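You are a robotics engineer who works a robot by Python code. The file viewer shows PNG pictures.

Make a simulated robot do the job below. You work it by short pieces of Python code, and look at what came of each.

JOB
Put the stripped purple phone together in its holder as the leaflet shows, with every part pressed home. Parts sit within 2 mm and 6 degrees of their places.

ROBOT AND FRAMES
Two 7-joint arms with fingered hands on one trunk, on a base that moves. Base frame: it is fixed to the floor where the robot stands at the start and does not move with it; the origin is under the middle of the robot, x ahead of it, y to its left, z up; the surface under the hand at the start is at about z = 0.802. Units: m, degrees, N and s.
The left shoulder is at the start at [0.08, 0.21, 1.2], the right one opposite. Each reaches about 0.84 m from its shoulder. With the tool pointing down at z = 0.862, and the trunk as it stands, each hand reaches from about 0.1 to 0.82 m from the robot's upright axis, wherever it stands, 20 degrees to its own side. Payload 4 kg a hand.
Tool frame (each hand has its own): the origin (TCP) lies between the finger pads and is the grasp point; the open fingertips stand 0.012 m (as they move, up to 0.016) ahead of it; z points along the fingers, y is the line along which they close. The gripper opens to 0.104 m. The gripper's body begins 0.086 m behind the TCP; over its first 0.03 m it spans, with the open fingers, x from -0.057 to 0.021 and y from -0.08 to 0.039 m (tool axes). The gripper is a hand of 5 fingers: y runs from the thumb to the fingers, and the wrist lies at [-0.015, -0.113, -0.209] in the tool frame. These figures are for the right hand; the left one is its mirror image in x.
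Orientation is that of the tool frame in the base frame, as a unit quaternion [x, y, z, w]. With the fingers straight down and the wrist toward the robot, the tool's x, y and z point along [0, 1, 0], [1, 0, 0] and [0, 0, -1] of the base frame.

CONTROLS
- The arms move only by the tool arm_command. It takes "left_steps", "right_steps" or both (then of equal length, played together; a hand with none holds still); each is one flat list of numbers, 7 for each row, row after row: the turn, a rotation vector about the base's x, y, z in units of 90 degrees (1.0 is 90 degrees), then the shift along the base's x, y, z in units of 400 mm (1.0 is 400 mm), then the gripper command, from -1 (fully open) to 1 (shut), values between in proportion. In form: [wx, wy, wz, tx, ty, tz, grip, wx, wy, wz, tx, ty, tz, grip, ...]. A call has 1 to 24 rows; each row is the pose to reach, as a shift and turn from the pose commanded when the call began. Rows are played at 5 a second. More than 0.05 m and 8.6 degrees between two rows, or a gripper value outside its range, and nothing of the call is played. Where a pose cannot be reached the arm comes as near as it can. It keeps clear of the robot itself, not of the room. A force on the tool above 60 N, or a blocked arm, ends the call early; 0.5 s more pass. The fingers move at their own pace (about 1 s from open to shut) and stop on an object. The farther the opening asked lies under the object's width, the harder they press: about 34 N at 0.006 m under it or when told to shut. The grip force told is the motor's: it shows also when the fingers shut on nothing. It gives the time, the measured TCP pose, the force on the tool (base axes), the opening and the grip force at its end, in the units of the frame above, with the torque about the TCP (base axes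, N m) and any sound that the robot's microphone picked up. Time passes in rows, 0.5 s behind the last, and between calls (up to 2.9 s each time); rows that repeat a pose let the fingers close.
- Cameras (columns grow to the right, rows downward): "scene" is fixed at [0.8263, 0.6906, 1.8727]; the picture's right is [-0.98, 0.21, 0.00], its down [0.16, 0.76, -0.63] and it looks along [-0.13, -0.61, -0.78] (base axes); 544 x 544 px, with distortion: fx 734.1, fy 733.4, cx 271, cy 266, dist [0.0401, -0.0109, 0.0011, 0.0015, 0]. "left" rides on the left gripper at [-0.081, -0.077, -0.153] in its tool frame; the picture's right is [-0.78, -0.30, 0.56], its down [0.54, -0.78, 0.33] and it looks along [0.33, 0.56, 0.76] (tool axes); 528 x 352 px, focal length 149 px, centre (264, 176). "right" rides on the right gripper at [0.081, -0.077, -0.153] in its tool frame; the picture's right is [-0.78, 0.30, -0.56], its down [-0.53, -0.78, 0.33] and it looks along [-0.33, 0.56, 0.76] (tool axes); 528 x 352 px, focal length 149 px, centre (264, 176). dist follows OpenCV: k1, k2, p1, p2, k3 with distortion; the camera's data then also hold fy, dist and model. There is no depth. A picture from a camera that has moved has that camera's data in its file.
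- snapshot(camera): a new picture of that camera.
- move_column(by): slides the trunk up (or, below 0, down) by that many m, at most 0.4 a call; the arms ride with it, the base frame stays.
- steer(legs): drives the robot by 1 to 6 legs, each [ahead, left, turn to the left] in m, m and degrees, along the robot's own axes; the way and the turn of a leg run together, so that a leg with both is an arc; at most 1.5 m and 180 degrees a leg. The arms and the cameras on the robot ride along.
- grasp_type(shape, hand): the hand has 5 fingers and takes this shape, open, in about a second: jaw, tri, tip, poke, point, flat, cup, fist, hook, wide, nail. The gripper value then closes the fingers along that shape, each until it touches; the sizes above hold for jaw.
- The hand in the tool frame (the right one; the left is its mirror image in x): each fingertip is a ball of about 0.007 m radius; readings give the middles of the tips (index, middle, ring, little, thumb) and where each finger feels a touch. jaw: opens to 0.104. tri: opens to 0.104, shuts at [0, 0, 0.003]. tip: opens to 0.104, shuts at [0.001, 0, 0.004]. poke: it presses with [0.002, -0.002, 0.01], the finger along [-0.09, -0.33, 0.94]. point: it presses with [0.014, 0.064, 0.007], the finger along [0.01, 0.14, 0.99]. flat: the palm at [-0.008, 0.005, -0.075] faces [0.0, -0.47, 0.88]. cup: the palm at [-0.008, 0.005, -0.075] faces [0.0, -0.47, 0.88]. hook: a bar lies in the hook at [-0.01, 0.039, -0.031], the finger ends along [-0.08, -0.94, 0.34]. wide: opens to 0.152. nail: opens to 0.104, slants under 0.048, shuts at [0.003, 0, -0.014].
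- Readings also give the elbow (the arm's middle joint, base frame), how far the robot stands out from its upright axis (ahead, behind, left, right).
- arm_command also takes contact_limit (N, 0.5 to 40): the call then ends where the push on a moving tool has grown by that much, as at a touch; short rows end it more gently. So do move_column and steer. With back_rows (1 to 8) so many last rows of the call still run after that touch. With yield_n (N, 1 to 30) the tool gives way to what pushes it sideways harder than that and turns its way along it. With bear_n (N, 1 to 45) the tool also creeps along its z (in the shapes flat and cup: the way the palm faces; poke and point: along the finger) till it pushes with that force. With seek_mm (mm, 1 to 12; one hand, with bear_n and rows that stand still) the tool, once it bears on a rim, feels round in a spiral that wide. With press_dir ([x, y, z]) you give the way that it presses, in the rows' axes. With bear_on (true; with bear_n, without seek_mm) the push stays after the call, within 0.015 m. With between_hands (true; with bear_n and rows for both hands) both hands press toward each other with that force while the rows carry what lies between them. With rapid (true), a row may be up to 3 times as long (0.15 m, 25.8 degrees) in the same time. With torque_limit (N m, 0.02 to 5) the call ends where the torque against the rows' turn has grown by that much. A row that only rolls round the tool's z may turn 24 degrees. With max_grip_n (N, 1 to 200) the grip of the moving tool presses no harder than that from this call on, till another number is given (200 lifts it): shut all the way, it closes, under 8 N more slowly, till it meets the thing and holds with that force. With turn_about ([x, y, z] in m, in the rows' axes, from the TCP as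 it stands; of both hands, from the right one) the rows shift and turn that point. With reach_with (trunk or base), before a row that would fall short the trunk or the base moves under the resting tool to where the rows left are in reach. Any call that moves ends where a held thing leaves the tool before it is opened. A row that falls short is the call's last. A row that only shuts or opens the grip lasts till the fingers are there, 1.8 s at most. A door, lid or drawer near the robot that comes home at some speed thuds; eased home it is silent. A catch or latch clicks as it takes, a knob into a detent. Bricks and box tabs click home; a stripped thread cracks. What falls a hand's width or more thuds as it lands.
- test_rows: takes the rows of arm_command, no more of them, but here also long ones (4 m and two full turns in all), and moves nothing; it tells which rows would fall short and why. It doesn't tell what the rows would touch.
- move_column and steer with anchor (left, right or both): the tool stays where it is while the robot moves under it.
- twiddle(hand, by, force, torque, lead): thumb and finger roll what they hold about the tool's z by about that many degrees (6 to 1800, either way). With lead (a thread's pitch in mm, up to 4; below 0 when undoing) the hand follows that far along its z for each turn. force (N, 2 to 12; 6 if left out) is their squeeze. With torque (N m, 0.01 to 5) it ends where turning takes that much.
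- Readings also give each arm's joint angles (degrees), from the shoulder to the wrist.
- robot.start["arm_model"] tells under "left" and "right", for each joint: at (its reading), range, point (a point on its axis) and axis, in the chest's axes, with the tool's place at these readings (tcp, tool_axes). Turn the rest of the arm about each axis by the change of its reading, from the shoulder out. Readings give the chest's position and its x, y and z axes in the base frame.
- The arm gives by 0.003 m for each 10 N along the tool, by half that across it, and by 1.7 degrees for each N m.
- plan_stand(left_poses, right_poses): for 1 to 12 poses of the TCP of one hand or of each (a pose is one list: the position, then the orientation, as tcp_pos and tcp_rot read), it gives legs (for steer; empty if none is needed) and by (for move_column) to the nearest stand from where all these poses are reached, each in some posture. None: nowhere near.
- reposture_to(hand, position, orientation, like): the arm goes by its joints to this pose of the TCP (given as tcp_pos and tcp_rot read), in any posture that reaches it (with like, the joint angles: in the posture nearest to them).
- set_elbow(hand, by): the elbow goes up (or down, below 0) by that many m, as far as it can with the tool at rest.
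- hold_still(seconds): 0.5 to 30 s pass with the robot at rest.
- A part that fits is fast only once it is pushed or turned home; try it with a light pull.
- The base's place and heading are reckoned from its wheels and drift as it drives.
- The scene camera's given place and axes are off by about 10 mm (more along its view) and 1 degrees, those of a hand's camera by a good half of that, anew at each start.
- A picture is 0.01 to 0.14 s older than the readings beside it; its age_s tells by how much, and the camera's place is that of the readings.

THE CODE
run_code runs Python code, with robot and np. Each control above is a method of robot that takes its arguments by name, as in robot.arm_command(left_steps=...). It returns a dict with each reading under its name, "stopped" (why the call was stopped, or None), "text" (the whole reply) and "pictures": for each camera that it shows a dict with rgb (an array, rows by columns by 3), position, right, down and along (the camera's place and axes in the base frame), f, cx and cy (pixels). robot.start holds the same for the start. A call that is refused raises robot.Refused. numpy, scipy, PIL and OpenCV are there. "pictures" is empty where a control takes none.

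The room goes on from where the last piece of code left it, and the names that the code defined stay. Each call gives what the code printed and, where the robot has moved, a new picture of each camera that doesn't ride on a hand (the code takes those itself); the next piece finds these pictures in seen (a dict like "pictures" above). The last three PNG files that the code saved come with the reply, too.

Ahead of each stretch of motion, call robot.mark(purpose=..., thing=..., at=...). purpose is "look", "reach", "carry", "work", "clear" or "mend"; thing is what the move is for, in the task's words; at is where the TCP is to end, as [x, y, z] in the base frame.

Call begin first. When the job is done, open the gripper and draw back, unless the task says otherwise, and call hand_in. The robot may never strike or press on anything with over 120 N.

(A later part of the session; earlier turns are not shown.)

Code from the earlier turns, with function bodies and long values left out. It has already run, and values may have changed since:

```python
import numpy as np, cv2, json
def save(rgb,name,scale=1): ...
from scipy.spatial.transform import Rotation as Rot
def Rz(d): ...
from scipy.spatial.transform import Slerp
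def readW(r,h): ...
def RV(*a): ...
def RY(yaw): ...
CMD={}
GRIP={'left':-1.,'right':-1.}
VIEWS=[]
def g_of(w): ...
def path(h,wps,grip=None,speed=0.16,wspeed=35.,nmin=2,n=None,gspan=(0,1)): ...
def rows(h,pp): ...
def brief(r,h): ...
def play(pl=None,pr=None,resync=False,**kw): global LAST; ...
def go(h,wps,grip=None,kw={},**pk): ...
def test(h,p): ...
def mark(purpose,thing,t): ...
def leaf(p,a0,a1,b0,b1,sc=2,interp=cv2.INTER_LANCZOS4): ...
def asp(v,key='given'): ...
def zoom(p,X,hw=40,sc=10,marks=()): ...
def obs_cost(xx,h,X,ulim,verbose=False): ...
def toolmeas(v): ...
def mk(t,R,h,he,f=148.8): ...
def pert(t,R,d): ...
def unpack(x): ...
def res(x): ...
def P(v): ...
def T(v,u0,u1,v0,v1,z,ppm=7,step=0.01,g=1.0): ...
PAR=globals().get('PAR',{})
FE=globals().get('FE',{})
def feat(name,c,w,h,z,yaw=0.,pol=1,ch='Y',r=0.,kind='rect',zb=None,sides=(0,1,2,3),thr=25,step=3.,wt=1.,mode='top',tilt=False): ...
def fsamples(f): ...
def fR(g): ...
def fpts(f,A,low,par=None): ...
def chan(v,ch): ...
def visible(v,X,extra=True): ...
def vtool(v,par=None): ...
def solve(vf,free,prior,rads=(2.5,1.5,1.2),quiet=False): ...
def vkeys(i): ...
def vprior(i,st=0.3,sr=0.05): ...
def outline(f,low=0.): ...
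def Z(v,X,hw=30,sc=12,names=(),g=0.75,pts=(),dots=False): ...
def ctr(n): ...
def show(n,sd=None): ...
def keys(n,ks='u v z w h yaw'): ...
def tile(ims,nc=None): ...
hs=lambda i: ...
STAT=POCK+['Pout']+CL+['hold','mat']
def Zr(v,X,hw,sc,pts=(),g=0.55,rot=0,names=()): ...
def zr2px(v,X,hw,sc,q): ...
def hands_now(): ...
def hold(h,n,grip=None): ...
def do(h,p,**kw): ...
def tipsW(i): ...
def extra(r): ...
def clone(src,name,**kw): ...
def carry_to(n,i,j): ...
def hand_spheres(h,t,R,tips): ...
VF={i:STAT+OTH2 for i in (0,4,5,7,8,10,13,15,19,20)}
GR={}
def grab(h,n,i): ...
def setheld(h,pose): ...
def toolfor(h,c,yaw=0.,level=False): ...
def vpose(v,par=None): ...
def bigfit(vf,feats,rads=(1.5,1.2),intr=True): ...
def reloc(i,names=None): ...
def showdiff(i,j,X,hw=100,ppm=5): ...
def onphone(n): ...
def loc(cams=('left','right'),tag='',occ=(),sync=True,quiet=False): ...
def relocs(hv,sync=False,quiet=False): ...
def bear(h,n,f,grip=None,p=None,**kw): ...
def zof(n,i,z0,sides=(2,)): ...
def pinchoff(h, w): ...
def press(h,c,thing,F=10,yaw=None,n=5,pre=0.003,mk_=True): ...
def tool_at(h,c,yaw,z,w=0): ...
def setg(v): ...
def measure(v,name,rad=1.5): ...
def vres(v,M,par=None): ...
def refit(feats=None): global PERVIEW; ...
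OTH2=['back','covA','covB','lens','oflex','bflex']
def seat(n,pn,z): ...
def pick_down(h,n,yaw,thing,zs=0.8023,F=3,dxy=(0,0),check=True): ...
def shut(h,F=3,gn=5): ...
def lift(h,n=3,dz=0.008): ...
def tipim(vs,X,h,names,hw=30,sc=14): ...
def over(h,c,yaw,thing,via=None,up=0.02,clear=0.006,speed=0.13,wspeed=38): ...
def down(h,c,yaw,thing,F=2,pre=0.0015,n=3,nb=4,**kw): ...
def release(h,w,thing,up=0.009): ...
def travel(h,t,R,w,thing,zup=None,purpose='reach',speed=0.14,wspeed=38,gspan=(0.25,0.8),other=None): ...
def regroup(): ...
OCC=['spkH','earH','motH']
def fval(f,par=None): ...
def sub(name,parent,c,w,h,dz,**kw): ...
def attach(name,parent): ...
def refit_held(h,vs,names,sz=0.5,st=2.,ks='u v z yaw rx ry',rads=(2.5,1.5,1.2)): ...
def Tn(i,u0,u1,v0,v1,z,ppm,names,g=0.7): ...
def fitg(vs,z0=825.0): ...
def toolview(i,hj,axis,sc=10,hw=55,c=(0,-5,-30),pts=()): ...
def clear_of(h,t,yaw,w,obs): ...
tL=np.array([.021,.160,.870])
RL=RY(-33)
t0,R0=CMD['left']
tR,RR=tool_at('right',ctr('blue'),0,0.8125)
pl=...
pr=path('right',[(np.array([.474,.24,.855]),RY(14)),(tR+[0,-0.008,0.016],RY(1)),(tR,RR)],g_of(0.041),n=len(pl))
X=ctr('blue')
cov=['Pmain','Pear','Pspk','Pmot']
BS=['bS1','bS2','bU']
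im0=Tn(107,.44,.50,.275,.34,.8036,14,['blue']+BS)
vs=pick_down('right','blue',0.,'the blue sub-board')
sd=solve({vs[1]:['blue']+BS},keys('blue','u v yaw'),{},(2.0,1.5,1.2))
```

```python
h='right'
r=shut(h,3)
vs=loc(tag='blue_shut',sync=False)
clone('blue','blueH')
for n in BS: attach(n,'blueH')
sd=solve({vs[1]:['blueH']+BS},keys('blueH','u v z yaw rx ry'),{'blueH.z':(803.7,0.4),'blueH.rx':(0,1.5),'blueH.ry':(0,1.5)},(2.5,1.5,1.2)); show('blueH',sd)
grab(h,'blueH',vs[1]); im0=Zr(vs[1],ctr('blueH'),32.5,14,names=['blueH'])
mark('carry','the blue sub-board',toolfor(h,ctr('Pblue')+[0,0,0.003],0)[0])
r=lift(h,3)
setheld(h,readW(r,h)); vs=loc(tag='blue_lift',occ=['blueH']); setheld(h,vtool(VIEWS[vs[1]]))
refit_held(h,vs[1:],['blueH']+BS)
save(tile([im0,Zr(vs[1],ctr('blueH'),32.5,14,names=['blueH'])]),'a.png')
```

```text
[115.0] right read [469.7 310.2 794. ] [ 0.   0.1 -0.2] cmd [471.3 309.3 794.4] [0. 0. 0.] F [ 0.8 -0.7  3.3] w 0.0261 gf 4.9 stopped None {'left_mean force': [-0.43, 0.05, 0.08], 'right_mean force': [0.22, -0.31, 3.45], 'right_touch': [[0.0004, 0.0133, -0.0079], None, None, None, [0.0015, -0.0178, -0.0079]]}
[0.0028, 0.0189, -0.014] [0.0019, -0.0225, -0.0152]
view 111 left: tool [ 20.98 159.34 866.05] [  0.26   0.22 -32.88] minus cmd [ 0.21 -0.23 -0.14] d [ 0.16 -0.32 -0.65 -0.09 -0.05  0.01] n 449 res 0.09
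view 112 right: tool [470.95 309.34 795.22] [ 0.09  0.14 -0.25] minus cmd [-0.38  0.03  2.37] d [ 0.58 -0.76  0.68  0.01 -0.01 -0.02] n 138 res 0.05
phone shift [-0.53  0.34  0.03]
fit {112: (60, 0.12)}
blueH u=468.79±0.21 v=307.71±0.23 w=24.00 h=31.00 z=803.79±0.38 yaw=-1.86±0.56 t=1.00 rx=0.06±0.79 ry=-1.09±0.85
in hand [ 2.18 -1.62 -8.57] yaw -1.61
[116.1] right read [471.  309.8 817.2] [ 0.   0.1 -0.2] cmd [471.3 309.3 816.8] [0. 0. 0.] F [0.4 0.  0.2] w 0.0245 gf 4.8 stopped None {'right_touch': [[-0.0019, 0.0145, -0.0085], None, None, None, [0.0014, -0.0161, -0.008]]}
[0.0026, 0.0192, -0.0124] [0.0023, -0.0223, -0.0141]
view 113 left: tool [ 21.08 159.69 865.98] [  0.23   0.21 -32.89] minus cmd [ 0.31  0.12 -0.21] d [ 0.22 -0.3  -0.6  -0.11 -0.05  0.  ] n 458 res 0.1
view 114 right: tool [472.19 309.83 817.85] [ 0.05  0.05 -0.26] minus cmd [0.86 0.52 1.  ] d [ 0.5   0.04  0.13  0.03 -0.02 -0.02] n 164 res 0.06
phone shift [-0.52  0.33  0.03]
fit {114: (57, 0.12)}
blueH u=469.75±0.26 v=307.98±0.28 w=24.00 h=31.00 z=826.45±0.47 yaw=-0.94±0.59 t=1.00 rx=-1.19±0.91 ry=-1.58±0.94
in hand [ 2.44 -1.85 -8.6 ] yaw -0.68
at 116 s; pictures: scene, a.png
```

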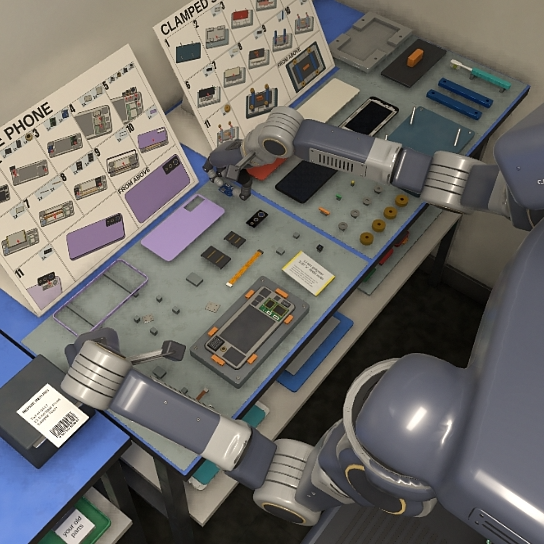

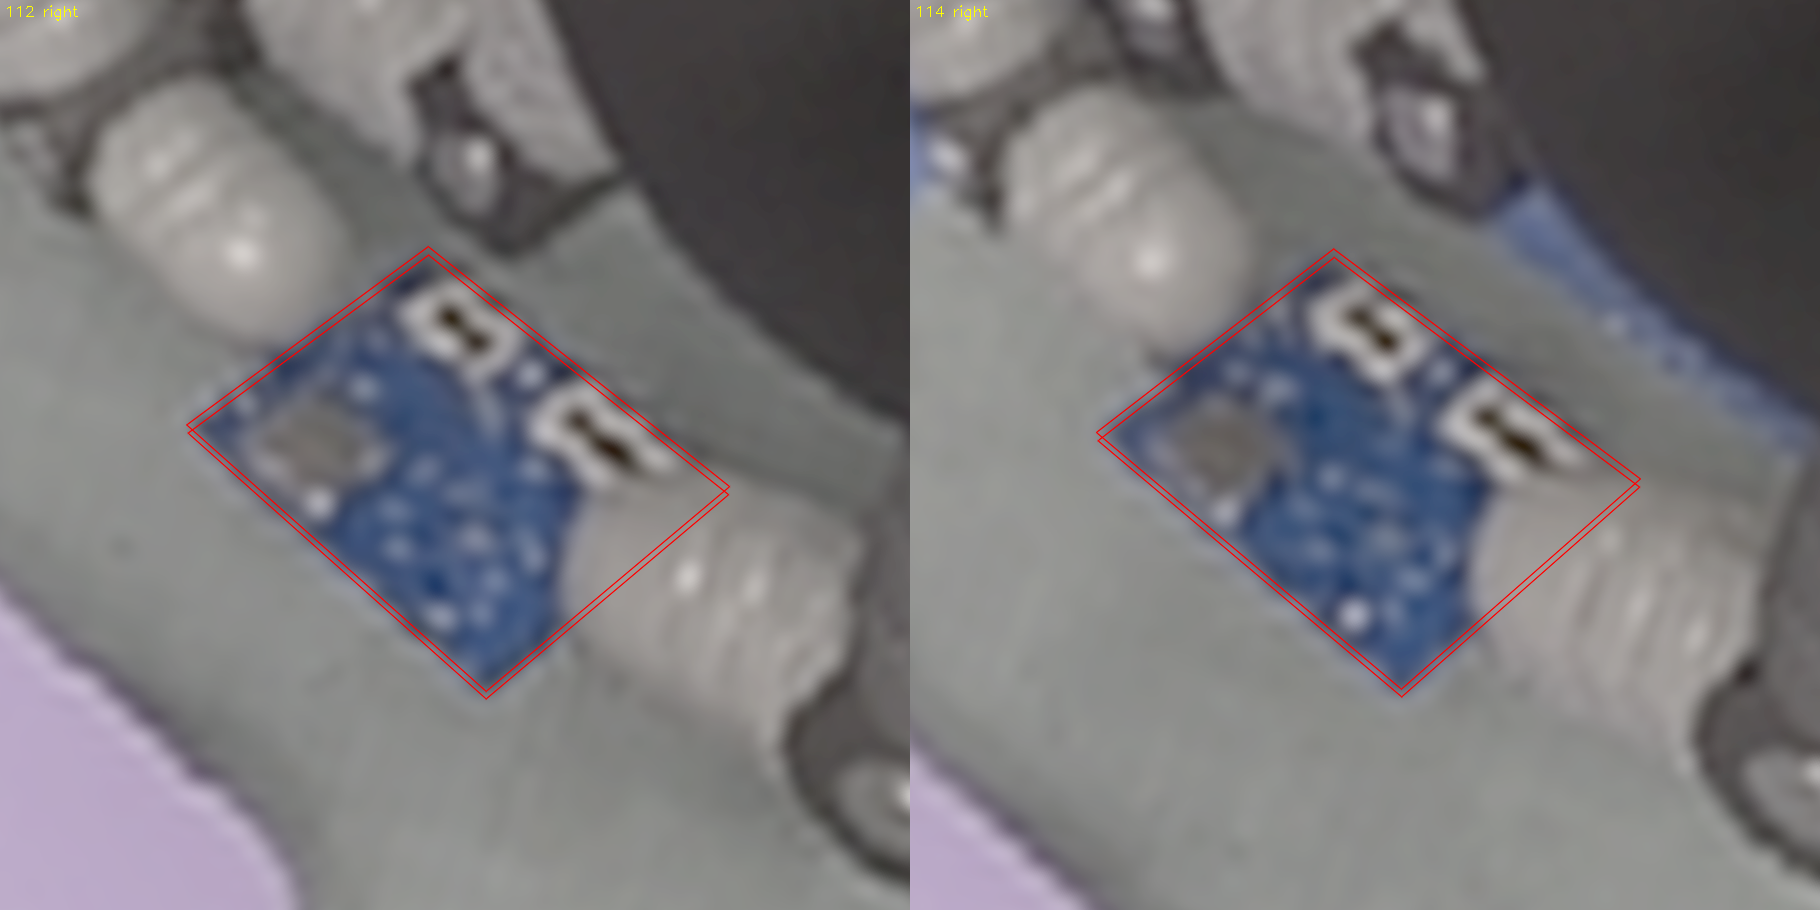

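```python
TILT={'left':np.eye(3),'right':np.eye(3)}
def toolfor(h,c,yaw=0.,level=False):
    n,cc,Rr=GR[h]; R=Rz(yaw)@Rr.T
    if not level:
        y=R[:,1]; R=TILT[h]@RY(np.degrees(np.arctan2(-y[0],y[1])))
    return np.asarray(c)-R@cc,R
def RX(a): return Rot.from_rotvec(np.radians([a,0,0])).as_matrix()
def RYY(a): return Rot.from_rotvec(np.radians([0,a,0])).as_matrix()
for n in ['c1','c2','c3','c4','c5','c6','Pout','hold']: show(n)
TILT['right']=RX(3)
c=ctr('Pblue')+[0,0,0.0022]; yw=fval(FE['Pblue'])['yaw']
t,R=toolfor(h,c+[0,0,0.006],yw); t0,R0=CMD[h]
via=[(np.r_[t0[:2]*.88+t[:2]*.12,0.843],R0),(np.r_[t0[:2]*.15+t[:2]*.85,0.845],R)]
test(h,path(h,via+[(t,R)],speed=0.15))
vs=over(h,c,yw,'the blue sub-board',via=via,speed=0.15)
refit_held(h,vs,['blueH']+BS); show('Pblue')
save(tile([Zr(i,ctr('blueH'),35,13,names=['blueH','Pblue']) for i in vs]),'a.png')
```

```text
c1 u=200.92 v=116.33 w=17.15 h=7.86 z=825.14 yaw=0.16 t=3.50
c2 u=300.94 v=116.64 w=17.44 h=7.85 z=825.14 yaw=0.16 t=3.50
c3 u=201.19 v=30.69 w=17.16 h=7.81 z=825.14 yaw=0.16 t=3.50
c4 u=301.27 v=31.03 w=17.11 h=7.82 z=825.14 yaw=0.16 t=3.50
c5 u=164.20 v=73.43 w=7.37 h=23.79 z=825.14 yaw=0.16 t=3.50
c6 u=337.86 v=73.79 w=7.56 h=23.80 z=825.14 yaw=0.16 t=3.50
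Pout u=250.38 v=74.02 w=160.83 h=72.59 z=824.10 yaw=0.19 t=0.00
hold u=250.73 v=73.75 w=199.71 h=107.03 z=819.85 yaw=0.16 t=0.00
every row is in reach
right fingertips at the last pose, as now bent (base frame): [[0.752, 0.066, 0.837], [0.727, 0.076, 0.88], [0.713, 0.068, 0.887], [0.705, 0.061, 0.892], [0.724, 0.096, 0.836]]
[119.7] right read [187.8  57.9 823.2] [2.9 0.  0.8] cmd [187.9  59.7 823.8] [ 3.  -0.   0.9] F [-0.  -0.5  0.7] w 0.0245 gf 5.1 stopped None {'right_touch': [[-0.0008, 0.0141, -0.0077], None, None, None, [0.0005, -0.0155, -0.0085]]}
view 115 left: tool [ 20.47 159.7  866.43] [  0.27   0.23 -32.87] minus cmd [-0.61  0.01  0.45] d [ 0.38 -0.35 -0.35 -0.04  0.02 -0.03] n 208 res 0.07
view 116 right: tool [187.26  59.1  823.65] [ 3.   -0.08  0.81] minus cmd [-0.68 -0.57 -0.15] d [-0.46  0.69  0.75  0.12 -0.1  -0.05] n 187 res 0.07
phone shift [-0.38  0.36 -0.01]
blueH u=184.84 v=56.77 w=24.00 h=31.00 z=832.14 yaw=0.06 t=1.00 rx=1.76 ry=-1.70
fit {115: (41, 0.26), 116: (38, 0.1)}
blueH u=185.10±0.17 v=57.13±0.07 w=24.00 h=31.00 z=831.51±0.22 yaw=0.16±0.52 t=1.00 rx=2.75±0.87 ry=-3.69±0.74
in hand [ 2.18 -1.53 -7.95] yaw -0.65
Pblue u=185.66 v=57.42 w=24.77 h=31.65 z=824.10 yaw=0.15 t=0.00
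at 120 s; pictures: scene, a.png
```

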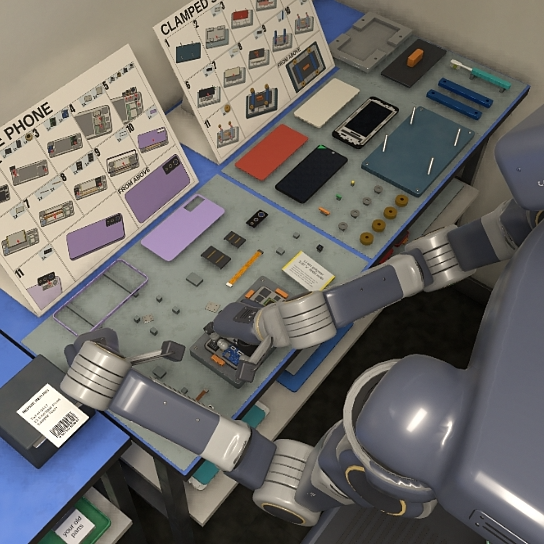

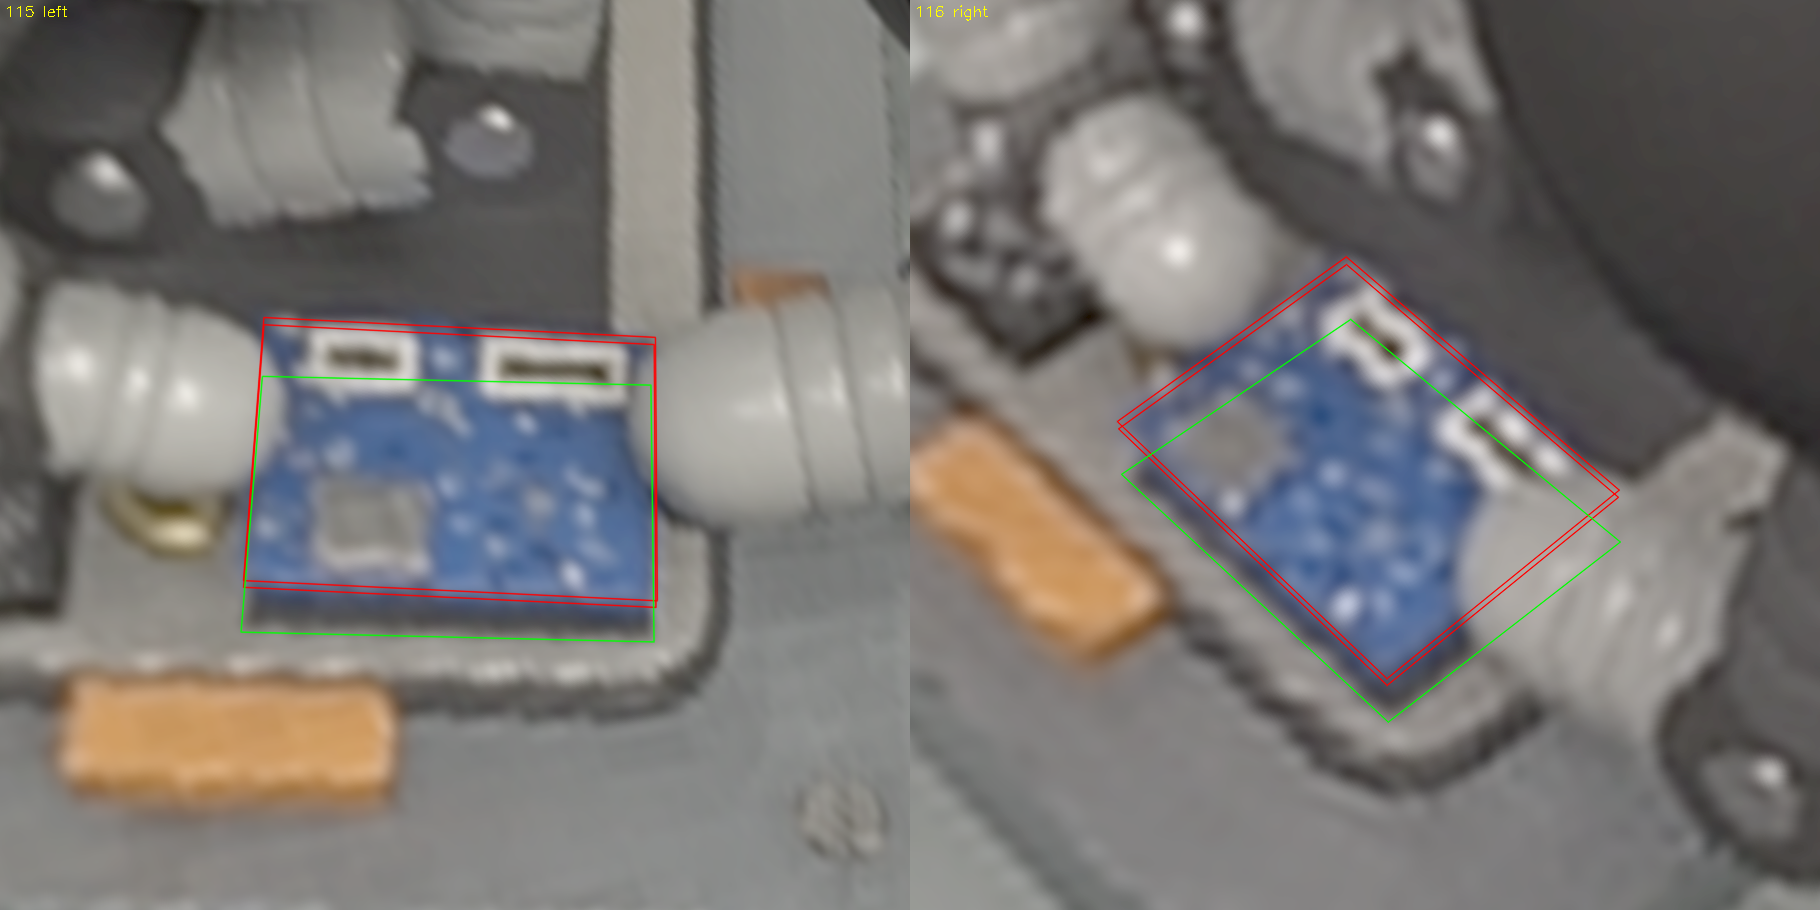

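```python
c=ctr('Pblue')+[0,0,0.002]
vs=down(h,c,yw,'the blue sub-board',F=2)
refit_held(h,vs,['blueH']+BS); show('Pblue')
save(tile([Zr(i,ctr('blueH'),35,13,names=['blueH','Pblue']) for i in vs]),'a.png')
```

```text
[121.3] right read [188.5  59.5 819. ] [2.9 0.  0.8] cmd [187.8  59.4 819.7] [ 3.  -0.   0.7] F [-0.2 -0.2  0.7] w 0.0247 gf 4.8 stopped None {'left_mean force': [-0.05, -0.29, 0.27], 'right_mean force': [0.01, 0.53, 3.04], 'right_touch': [[0.0005, 0.0149, -0.008], None, None, None, [0.0017, -0.0162, -0.0082]]}
[0.0031, 0.0194, -0.0133] [0.0023, -0.0223, -0.0141]
view 117 left: tool [ 20.48 159.58 866.47] [  0.28   0.24 -32.86] minus cmd [ 0.01 -0.12  0.04] d [ 0.38 -0.33 -0.32 -0.03  0.03 -0.02] n 200 res 0.09
view 118 right: tool [188.31  59.85 818.86] [ 3.07 -0.1   0.81] minus cmd [ 0.49  0.46 -0.29] d [ 0.42  0.67  0.19  0.12 -0.14 -0.01] n 178 res 0.07
phone shift [-0.28  0.36 -0.09]
blueH u=186.14 v=57.87 w=24.00 h=31.00 z=826.71 yaw=0.07 t=1.00 rx=2.82 ry=-3.71
to go [-0.48 -0.45 -0.61]
fit {117: (55, 0.5), 118: (49, 0.39)}
blueH u=185.58±0.17 v=57.80±0.08 w=24.00 h=31.00 z=826.89±0.24 yaw=0.62±0.48 t=1.00 rx=4.73±0.87 ry=-7.54±0.67
in hand [ 2.74 -1.58 -8.13] yaw -0.19
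Pblue u=185.74 v=57.51 w=24.77 h=31.65 z=824.10 yaw=0.07 t=0.00
at 121 s; pictures: scene, a.png
```

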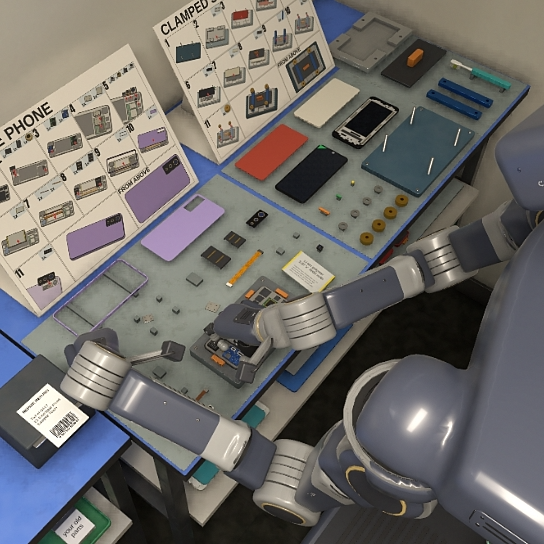

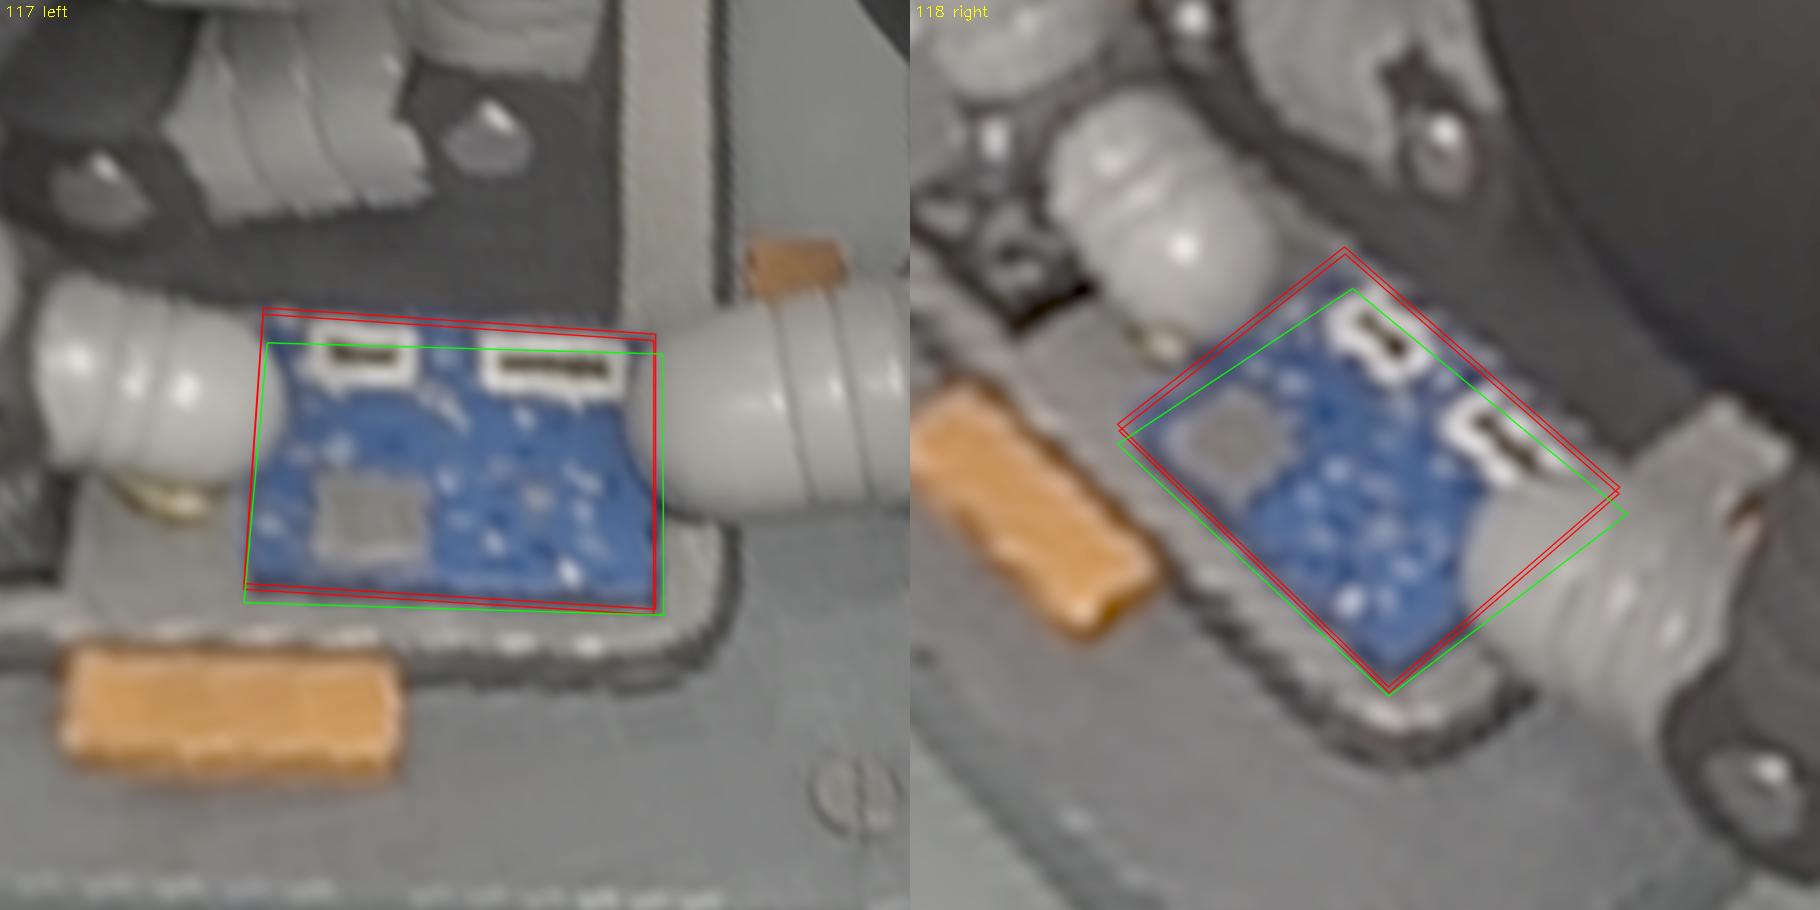

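```python
vs=release(h,0.036,'the blue sub-board',up=0.008)
def fitb(vs,z0=825.3):
    PAR['blueH.rx']=PAR['blueH.ry']=0.; PAR['blueH.z']=z0
    sd=solve({i:['blueH']+BS for i in vs},keys('blueH','u v z yaw'),{'blueH.z':(z0,1.0)},(2.0,1.5,1.2)); show('blueH',sd); show('Pblue')
    save(tile([Tn(i,.155,.215,.03,.09,.8248,14,['Pblue','blueH']) for i in vs]),'a.png')
fitb(vs)
```

```text
[123.2] right read [189.5  59.7 825.1] [ 2.9 -0.1  0.8] cmd [188.3  59.9 827.2] [ 3.1 -0.1  0.8] F [ 0.1 -0.6  1.2] w 0.0368 gf 0.1 stopped None {}
view 119 left: tool [ 20.51 159.7  866.43] [  0.29   0.23 -32.85] minus cmd [ 0.04  0.   -0.  ] d [ 0.34 -0.35 -0.4  -0.02  0.02 -0.02] n 193 res 0.08
view 120 right: tool [189.39  59.93 825.73] [ 3.01 -0.16  0.79] minus cmd [ 1.08  0.07 -1.42] d [ 0.4  -0.    0.53  0.14 -0.08 -0.07] n 180 res 0.07
phone shift [-0.39  0.4  -0.04]
fit {119: (74, 0.47), 120: (59, 0.18)}
blueH u=185.24±0.14 v=57.39±0.06 w=24.00 h=31.00 z=826.14±0.20 yaw=1.54±0.27 t=1.00
Pblue u=185.64 v=57.49 w=24.77 h=31.65 z=824.10 yaw=0.13 t=0.00
at 123 s; pictures: scene, a.png
```

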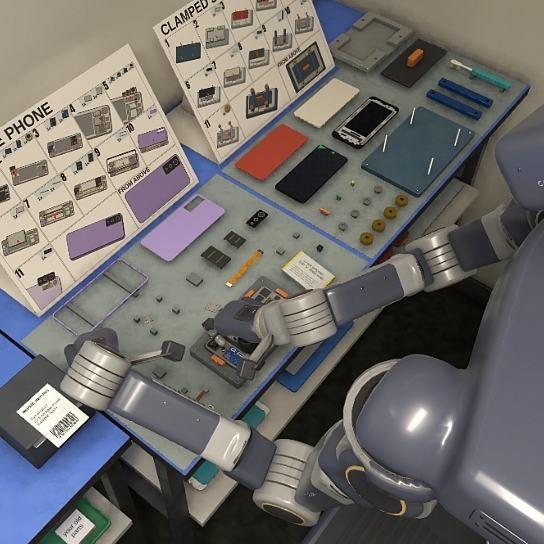

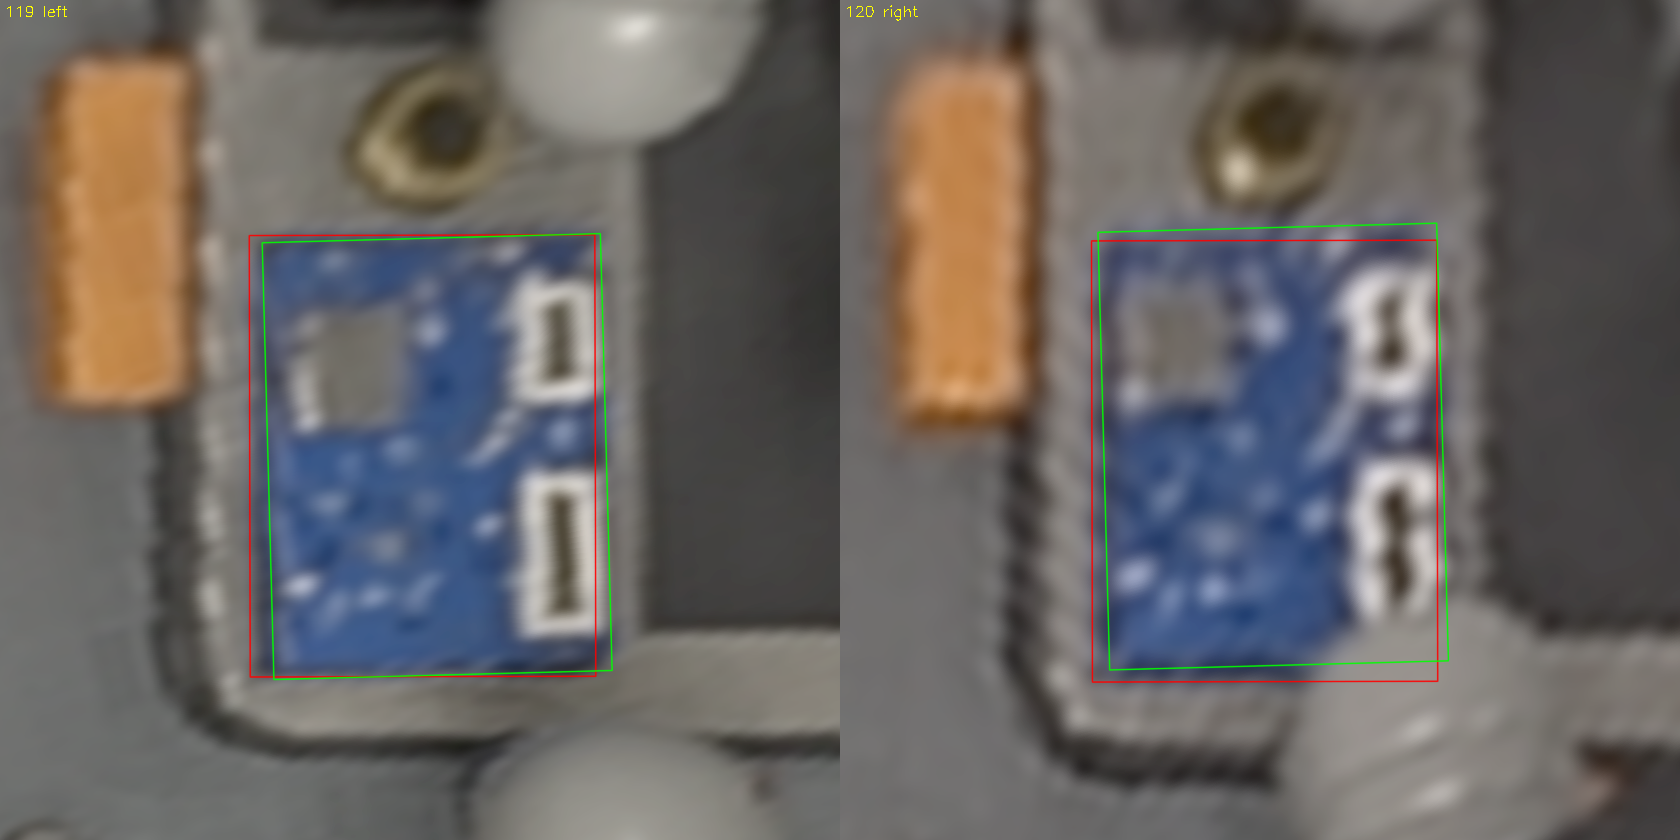

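```python
TILT['right']=np.eye(3)
c=ctr('Pblue')+[0.0005,-0.001,0.002]
r=press(h,c,'the blue sub-board',12,yaw=0.8)
vs=loc(tag='pressed',occ=['blueH'],sync=False); fitb(vs,824.3)
```

```text
[124.5] right read [190.4  54.4 819.8] [-0.  -0.1  0.9] cmd [190.2  55.5 821.8] [-0.   0.   0.8] F [-0.3 -1.3  0.2] w 0.0045 gf 0.0 stopped None {}
[126.0] right read [191.   57.5 816.2] [0.4 0.3 0.6] cmd [190.2  55.5 821.8] [-0.   0.   0.8] F [ 5.1  0.1 10. ] w 0.0 gf 5.3 stopped None {'left_mean force': [-0.04, -0.06, -0.07], 'right_mean force': [-2.54, -1.89, 8.73], 'right_touch': [[0.0072, 0.002, -0.0112], None, None, None, None], 'heard': 'snap'}
view 121 left: tool [ 21.29 159.21 866.84] [  0.31   0.32 -32.87] minus cmd [ 0.78 -0.49  0.41] d [ 0.41 -0.41 -0.29 -0.02  0.02  0.02] n 190 res 0.08
view 122 right: tool [191.41  57.9  817.01] [0.44 0.17 0.64] minus cmd [1.25 2.36 5.31] d [ 0.39 -0.13  0.19  0.13 -0.18 -0.01] n 184 res 0.08
phone shift [-0.66  0.34 -0.1 ]
fit {121: (26, 0.15), 122: (26, 0.12)}
blueH u=185.12±0.16 v=57.29±0.09 w=24.00 h=31.00 z=824.58±0.25 yaw=0.93±0.46 t=1.00
Pblue u=185.36 v=57.50 w=24.77 h=31.65 z=824.10 yaw=0.06 t=0.00
at 126 s; pictures: scene, a.png
```

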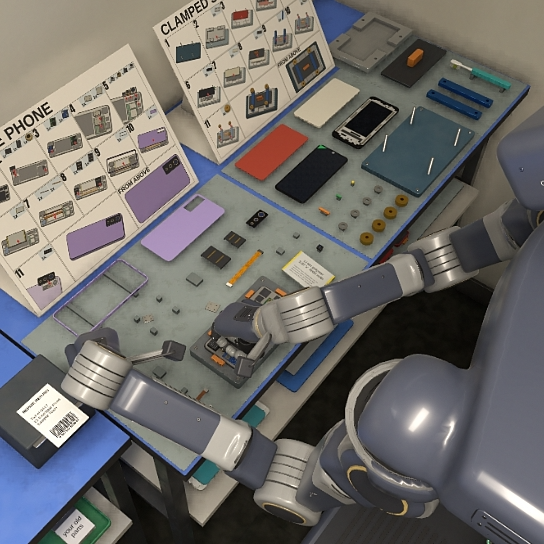

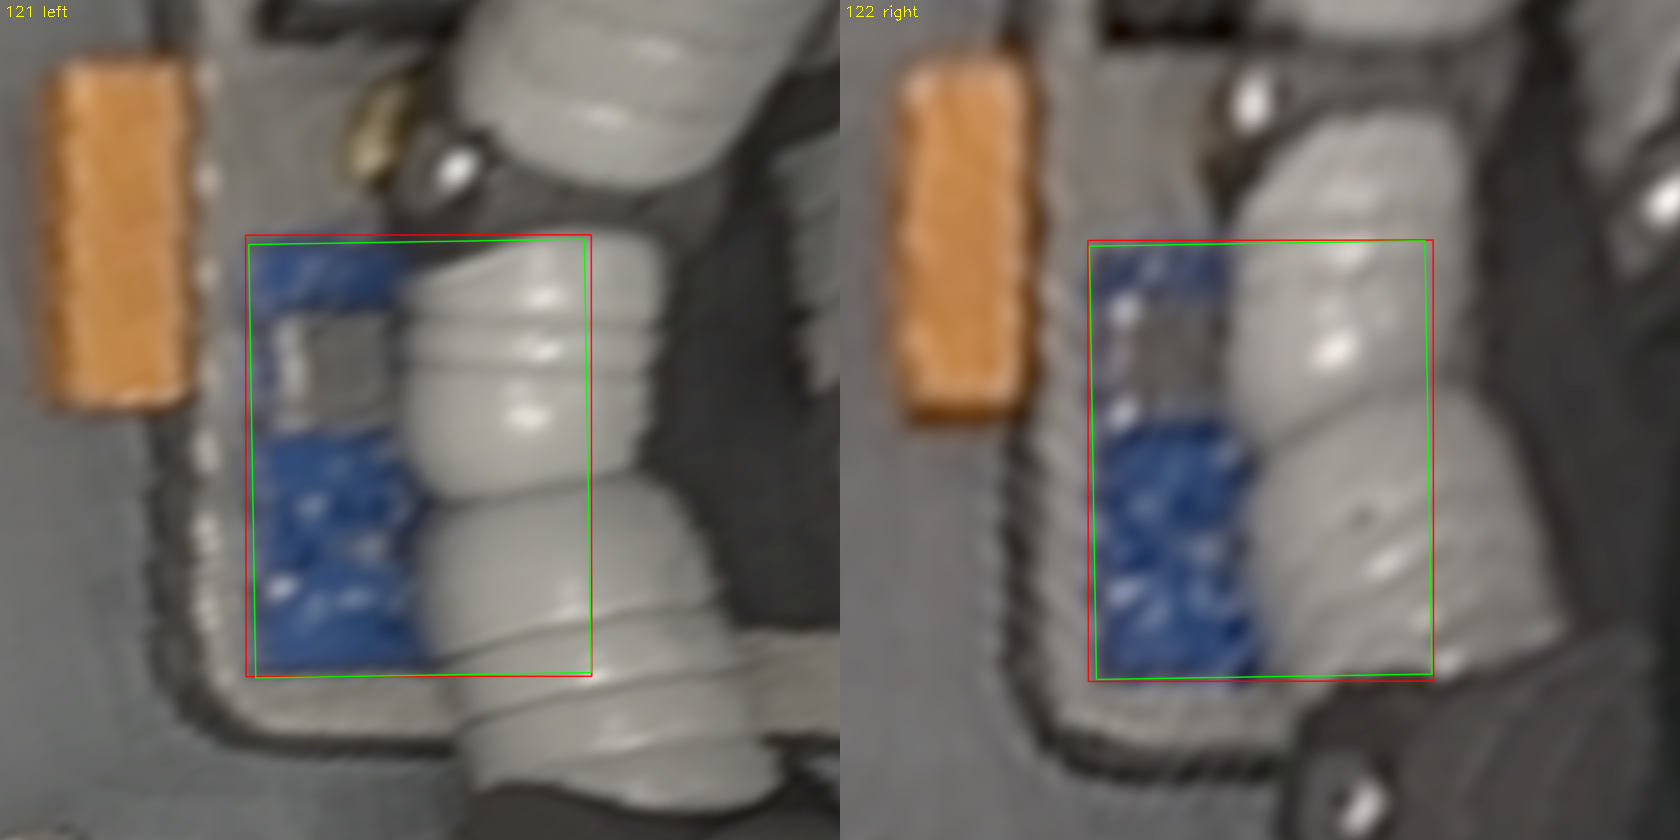

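```python
seat('blueH','Pblue',824.15); PAR['blueH.yaw']=PAR[FE['Pblue']['k']['yaw']]
for n in BS: attach(n,'blueH')
OCC.append('blueH')
PARK={'right':(np.array([.479,.160,.868]),RY(33)),'left':(np.array([.021,.160,.870]),RY(-33))}
def lifted(h,dz=0.012):
    t0,R0=CMD[h]; return [(t0+[0,0,dz],R0,GRIP[h])]
def away(h,tR,w=None,n=None,zup=0.865,**k):
    t0,R0=CMD[h]; t,R=tR; sl=Slerp([0,1],Rot.from_matrix([R0,R])); d=t-t0; d[2]=0; d/=np.linalg.norm(d)
    p=path(h,[(t0+d*0.005+[0,0,0.028],sl(.04).as_matrix()),(np.r_[t0[:2]*.75+t[:2]*.25,zup],sl(.25).as_matrix()),(t,R)],None if w is None else g_of(w),gspan=(0.3,0.9),n=n,**k)
    return p
pr=away('right',PARK['right'],0.020)
yaw=-46; R=RY(yaw); t=ctr('shS')-R@np.array([-0.0052,-0.0008,0]); t[2]=0.812
pl=path('left',[(np.r_[CMD['left'][0][:2]*.5+t[:2]*.5,0.858],RY(-40)),(t+[-0.008,-0.004,0.016],R),(t,R)],g_of(0.026),n=len(pr))
print(len(pr),np.round([p[0]*1000 for p in pr[:3]],1))
mark('reach','the small shield',t)
r=play(pl,pr)
vs=loc(tag='shS_hover')
sd=solve({vs[0]:['shS']},keys('shS','u v yaw'),{},(2.5,1.5,1.2)); show('shS',sd)
save(tile([T(VIEWS[vs[0]],.12,.21,.185,.265,.8035,10,g=0.7),Zr(vs[0],ctr('shS'),40,10,names=['shS'])]),'a.png')
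save(tile([P(VIEWS[vs[0]])['rgb'],P(VIEWS[vs[1]])['rgb']]),'c.png',1.7)
```

```text
11 [[192.9  56.5 833.8]
 [204.2  60.6 848.9]
 [234.5  71.6 860.8]]
[129.5] left read [156.6 237.  811.6] [ -0.   -0.1 -45.8] cmd [157.3 235.8 812. ] [ -0.   0. -46.] F [-0.   0.1  0.2] w 0.0259 gf 0.0 stopped None {}
[129.5] right read [479.1 159.7 867. ] [-0.1  0.3 33.1] cmd [479. 160. 868.] [-0.  0. 33.] F [ 0.2 -0.6 -0.4] w 0.0193 gf 0.0 stopped None {}
view 123 left: tool [156.61 237.04 812.13] [ -0.11  -0.17 -45.75] minus cmd [-0.72  1.27  0.13] d [-0.26 -0.38  0.28 -0.08 -0.07  0.02] n 356 res 0.08
view 124 right: tool [478.96 159.12 867.59] [-0.23  0.23 33.06] minus cmd [-0.04 -0.88 -0.41] d [-0.27 -0.31  0.03 -0.01 -0.02 -0.03] n 474 res 0.07
phone shift [-0.4   0.3  -0.05]
fit {123: (19, 0.21)}
shS u=160.38±0.17 v=231.43±0.16 w=18.20 h=14.33 z=804.20 yaw=-26.82±1.58 t=0.00
at 129 s; pictures: scene, a.png, c.png
```

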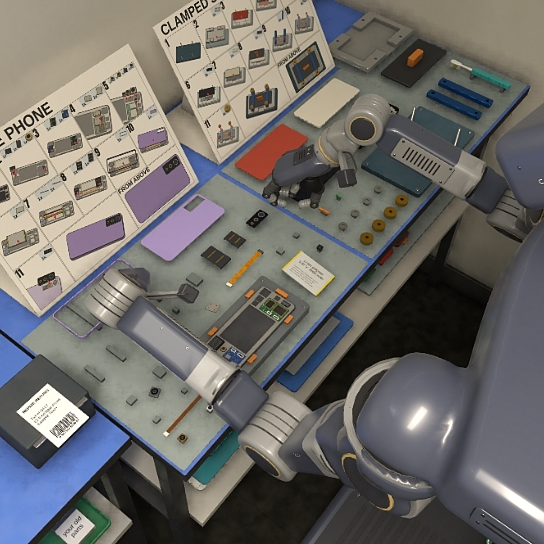

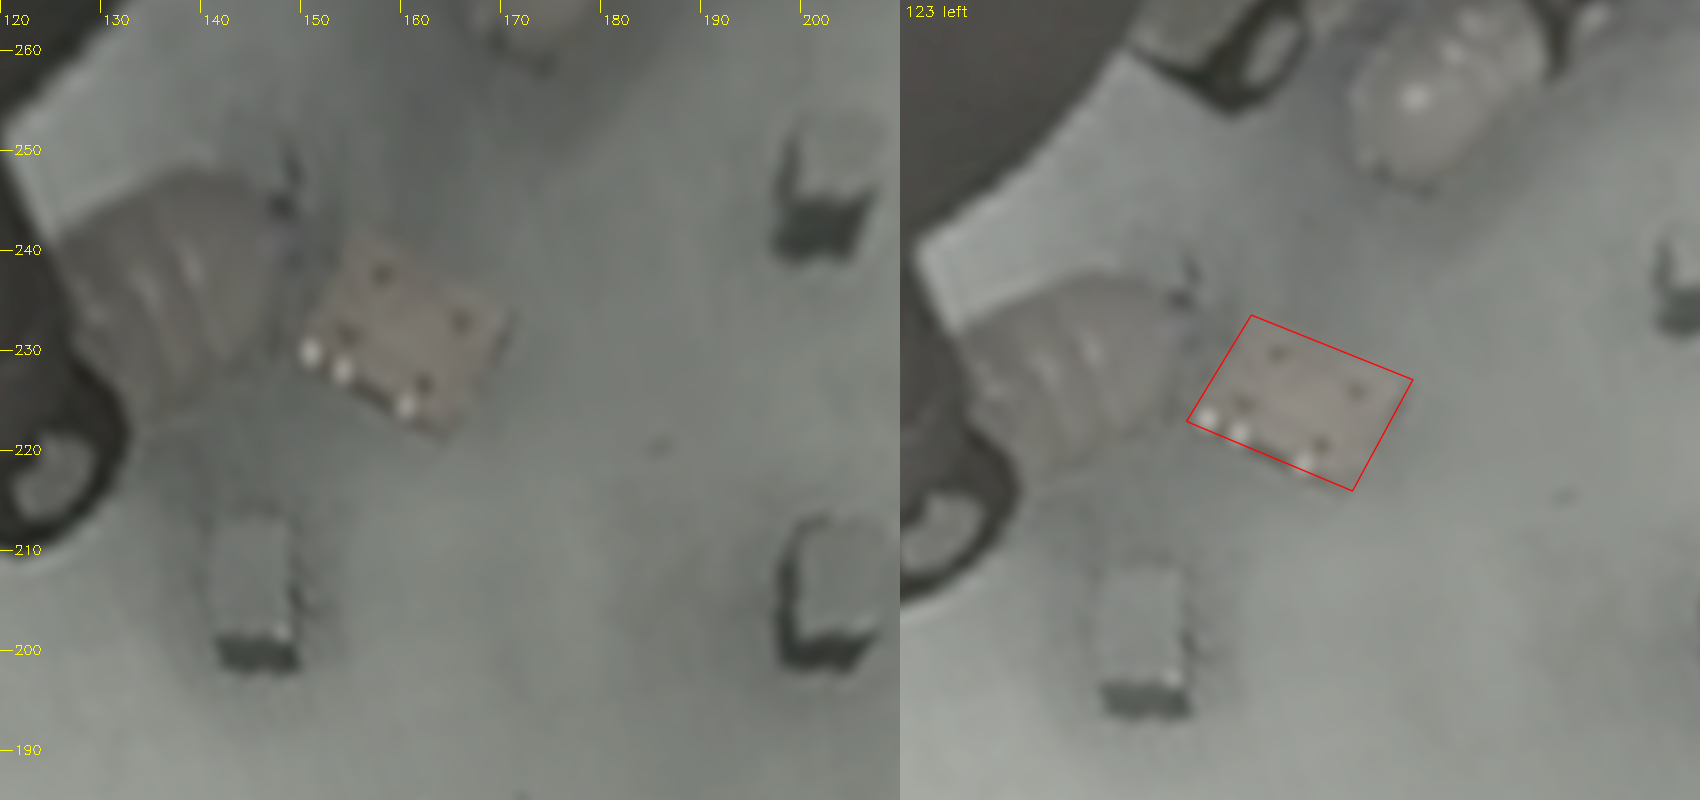

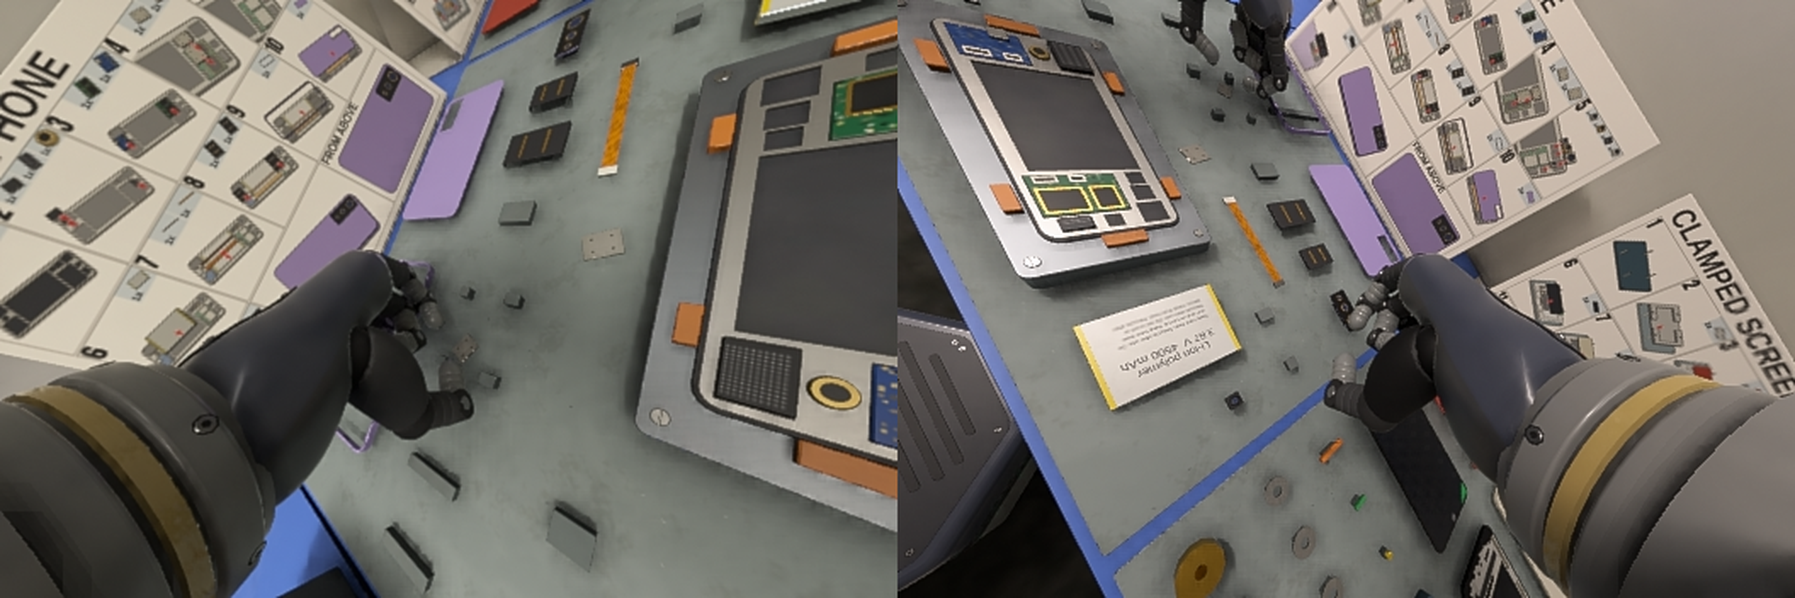

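```python
POSTS=[(145.8,243.5,4,4),(145.8,203,4,4),(201.8,243.5,4,4),(201.8,203,4,4)]
PAR['shS.yaw']=-28.
c=ctr('shS')[:2]*1000
for yaw in (-52,-50,-48,-46,-44):
    for dx in (-2,-3,-4):
        R=RY(yaw)[:2,:2]; t=c-R@np.array([-2.2+dx,-0.8])
        g=[clear_of('left',t,yaw,w,POSTS)[0][:2] for w in (26,10)]
        print(yaw,dx,np.min(g,axis=0),end=' | ')
    print()
h='left'; yaw=-48; d=RY(yaw)@np.array([0.003,0,0])
vs=pick_down(h,'shS',yaw,'the small shield',dxy=d[:2])
sd=solve({vs[0]:['shS']},keys('shS','u v yaw'),{},(2.5,1.5,1.2)); show('shS',sd)
save(tile([T(VIEWS[vs[0]],.12,.21,.185,.265,.8035,10,g=0.7),Zr(vs[0],ctr('shS'),40,10,names=['shS'])]),'a.png')
```

```text
-52 -2 [5.5 2.8] | -52 -3 [4.7 3.8] | -52 -4 [4.  4.8] | 
-50 -2 [5.9 1.8] | -50 -3 [5.1 2.8] | -50 -4 [4.4 3.8] | 
-48 -2 [6.3 0.7] | -48 -3 [5.5 1.7] | -48 -4 [4.8 2.7] | 
-46 -2 [ 6.6 -0.4] | -46 -3 [5.9 0.6] | -46 -4 [5.2 1.6] | 
-44 -2 [ 7.  -1.4] | -44 -3 [ 6.3 -0.4] | -44 -4 [5.6 0.6] | 
[131.2] left read [157.1 237.4 795.8] [ -0.    0.3 -48.1] cmd [157.5 235.8 800. ] [  0.  -0. -48.] F [ 0.6 -0.9  3.5] w 0.0267 gf 0.1 stopped None {'left_mean force': [-0.28, -0.24, 1.86], 'left_touch': [[-0.0067, 0.0154, -0.0068], None, None, None, None], 'right_mean force': [-0.47, 0.26, -0.11]}
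view 125 left: tool [157.97 236.54 794.58] [-1.000e-02  1.200e-01 -4.814e+01] minus cmd [0.48 0.7  0.03] d [-0.12 -0.66 -0.14 -0.04 -0.07 -0.03] n 337 res 0.11
view 126 right: tool [479.18 159.01 867.44] [-0.22  0.24 33.03] minus cmd [ 0.22 -0.1  -0.15] d [-0.36 -0.3  -0.03 -0.   -0.03 -0.04] n 474 res 0.07
phone shift [-0.4   0.29 -0.06]
part in tool frame [-5.4 -1.6 -9.6] tips [-0.0018, 0.0197, -0.0144] [-0.0017, -0.0196, -0.0143]
fit {125: (3, 0.09)}
shS u=161.01±0.54 v=229.97±0.38 w=18.20 h=14.33 z=804.20 yaw=-41.62±7.57 t=0.00
at 131 s; pictures: scene, a.png
```

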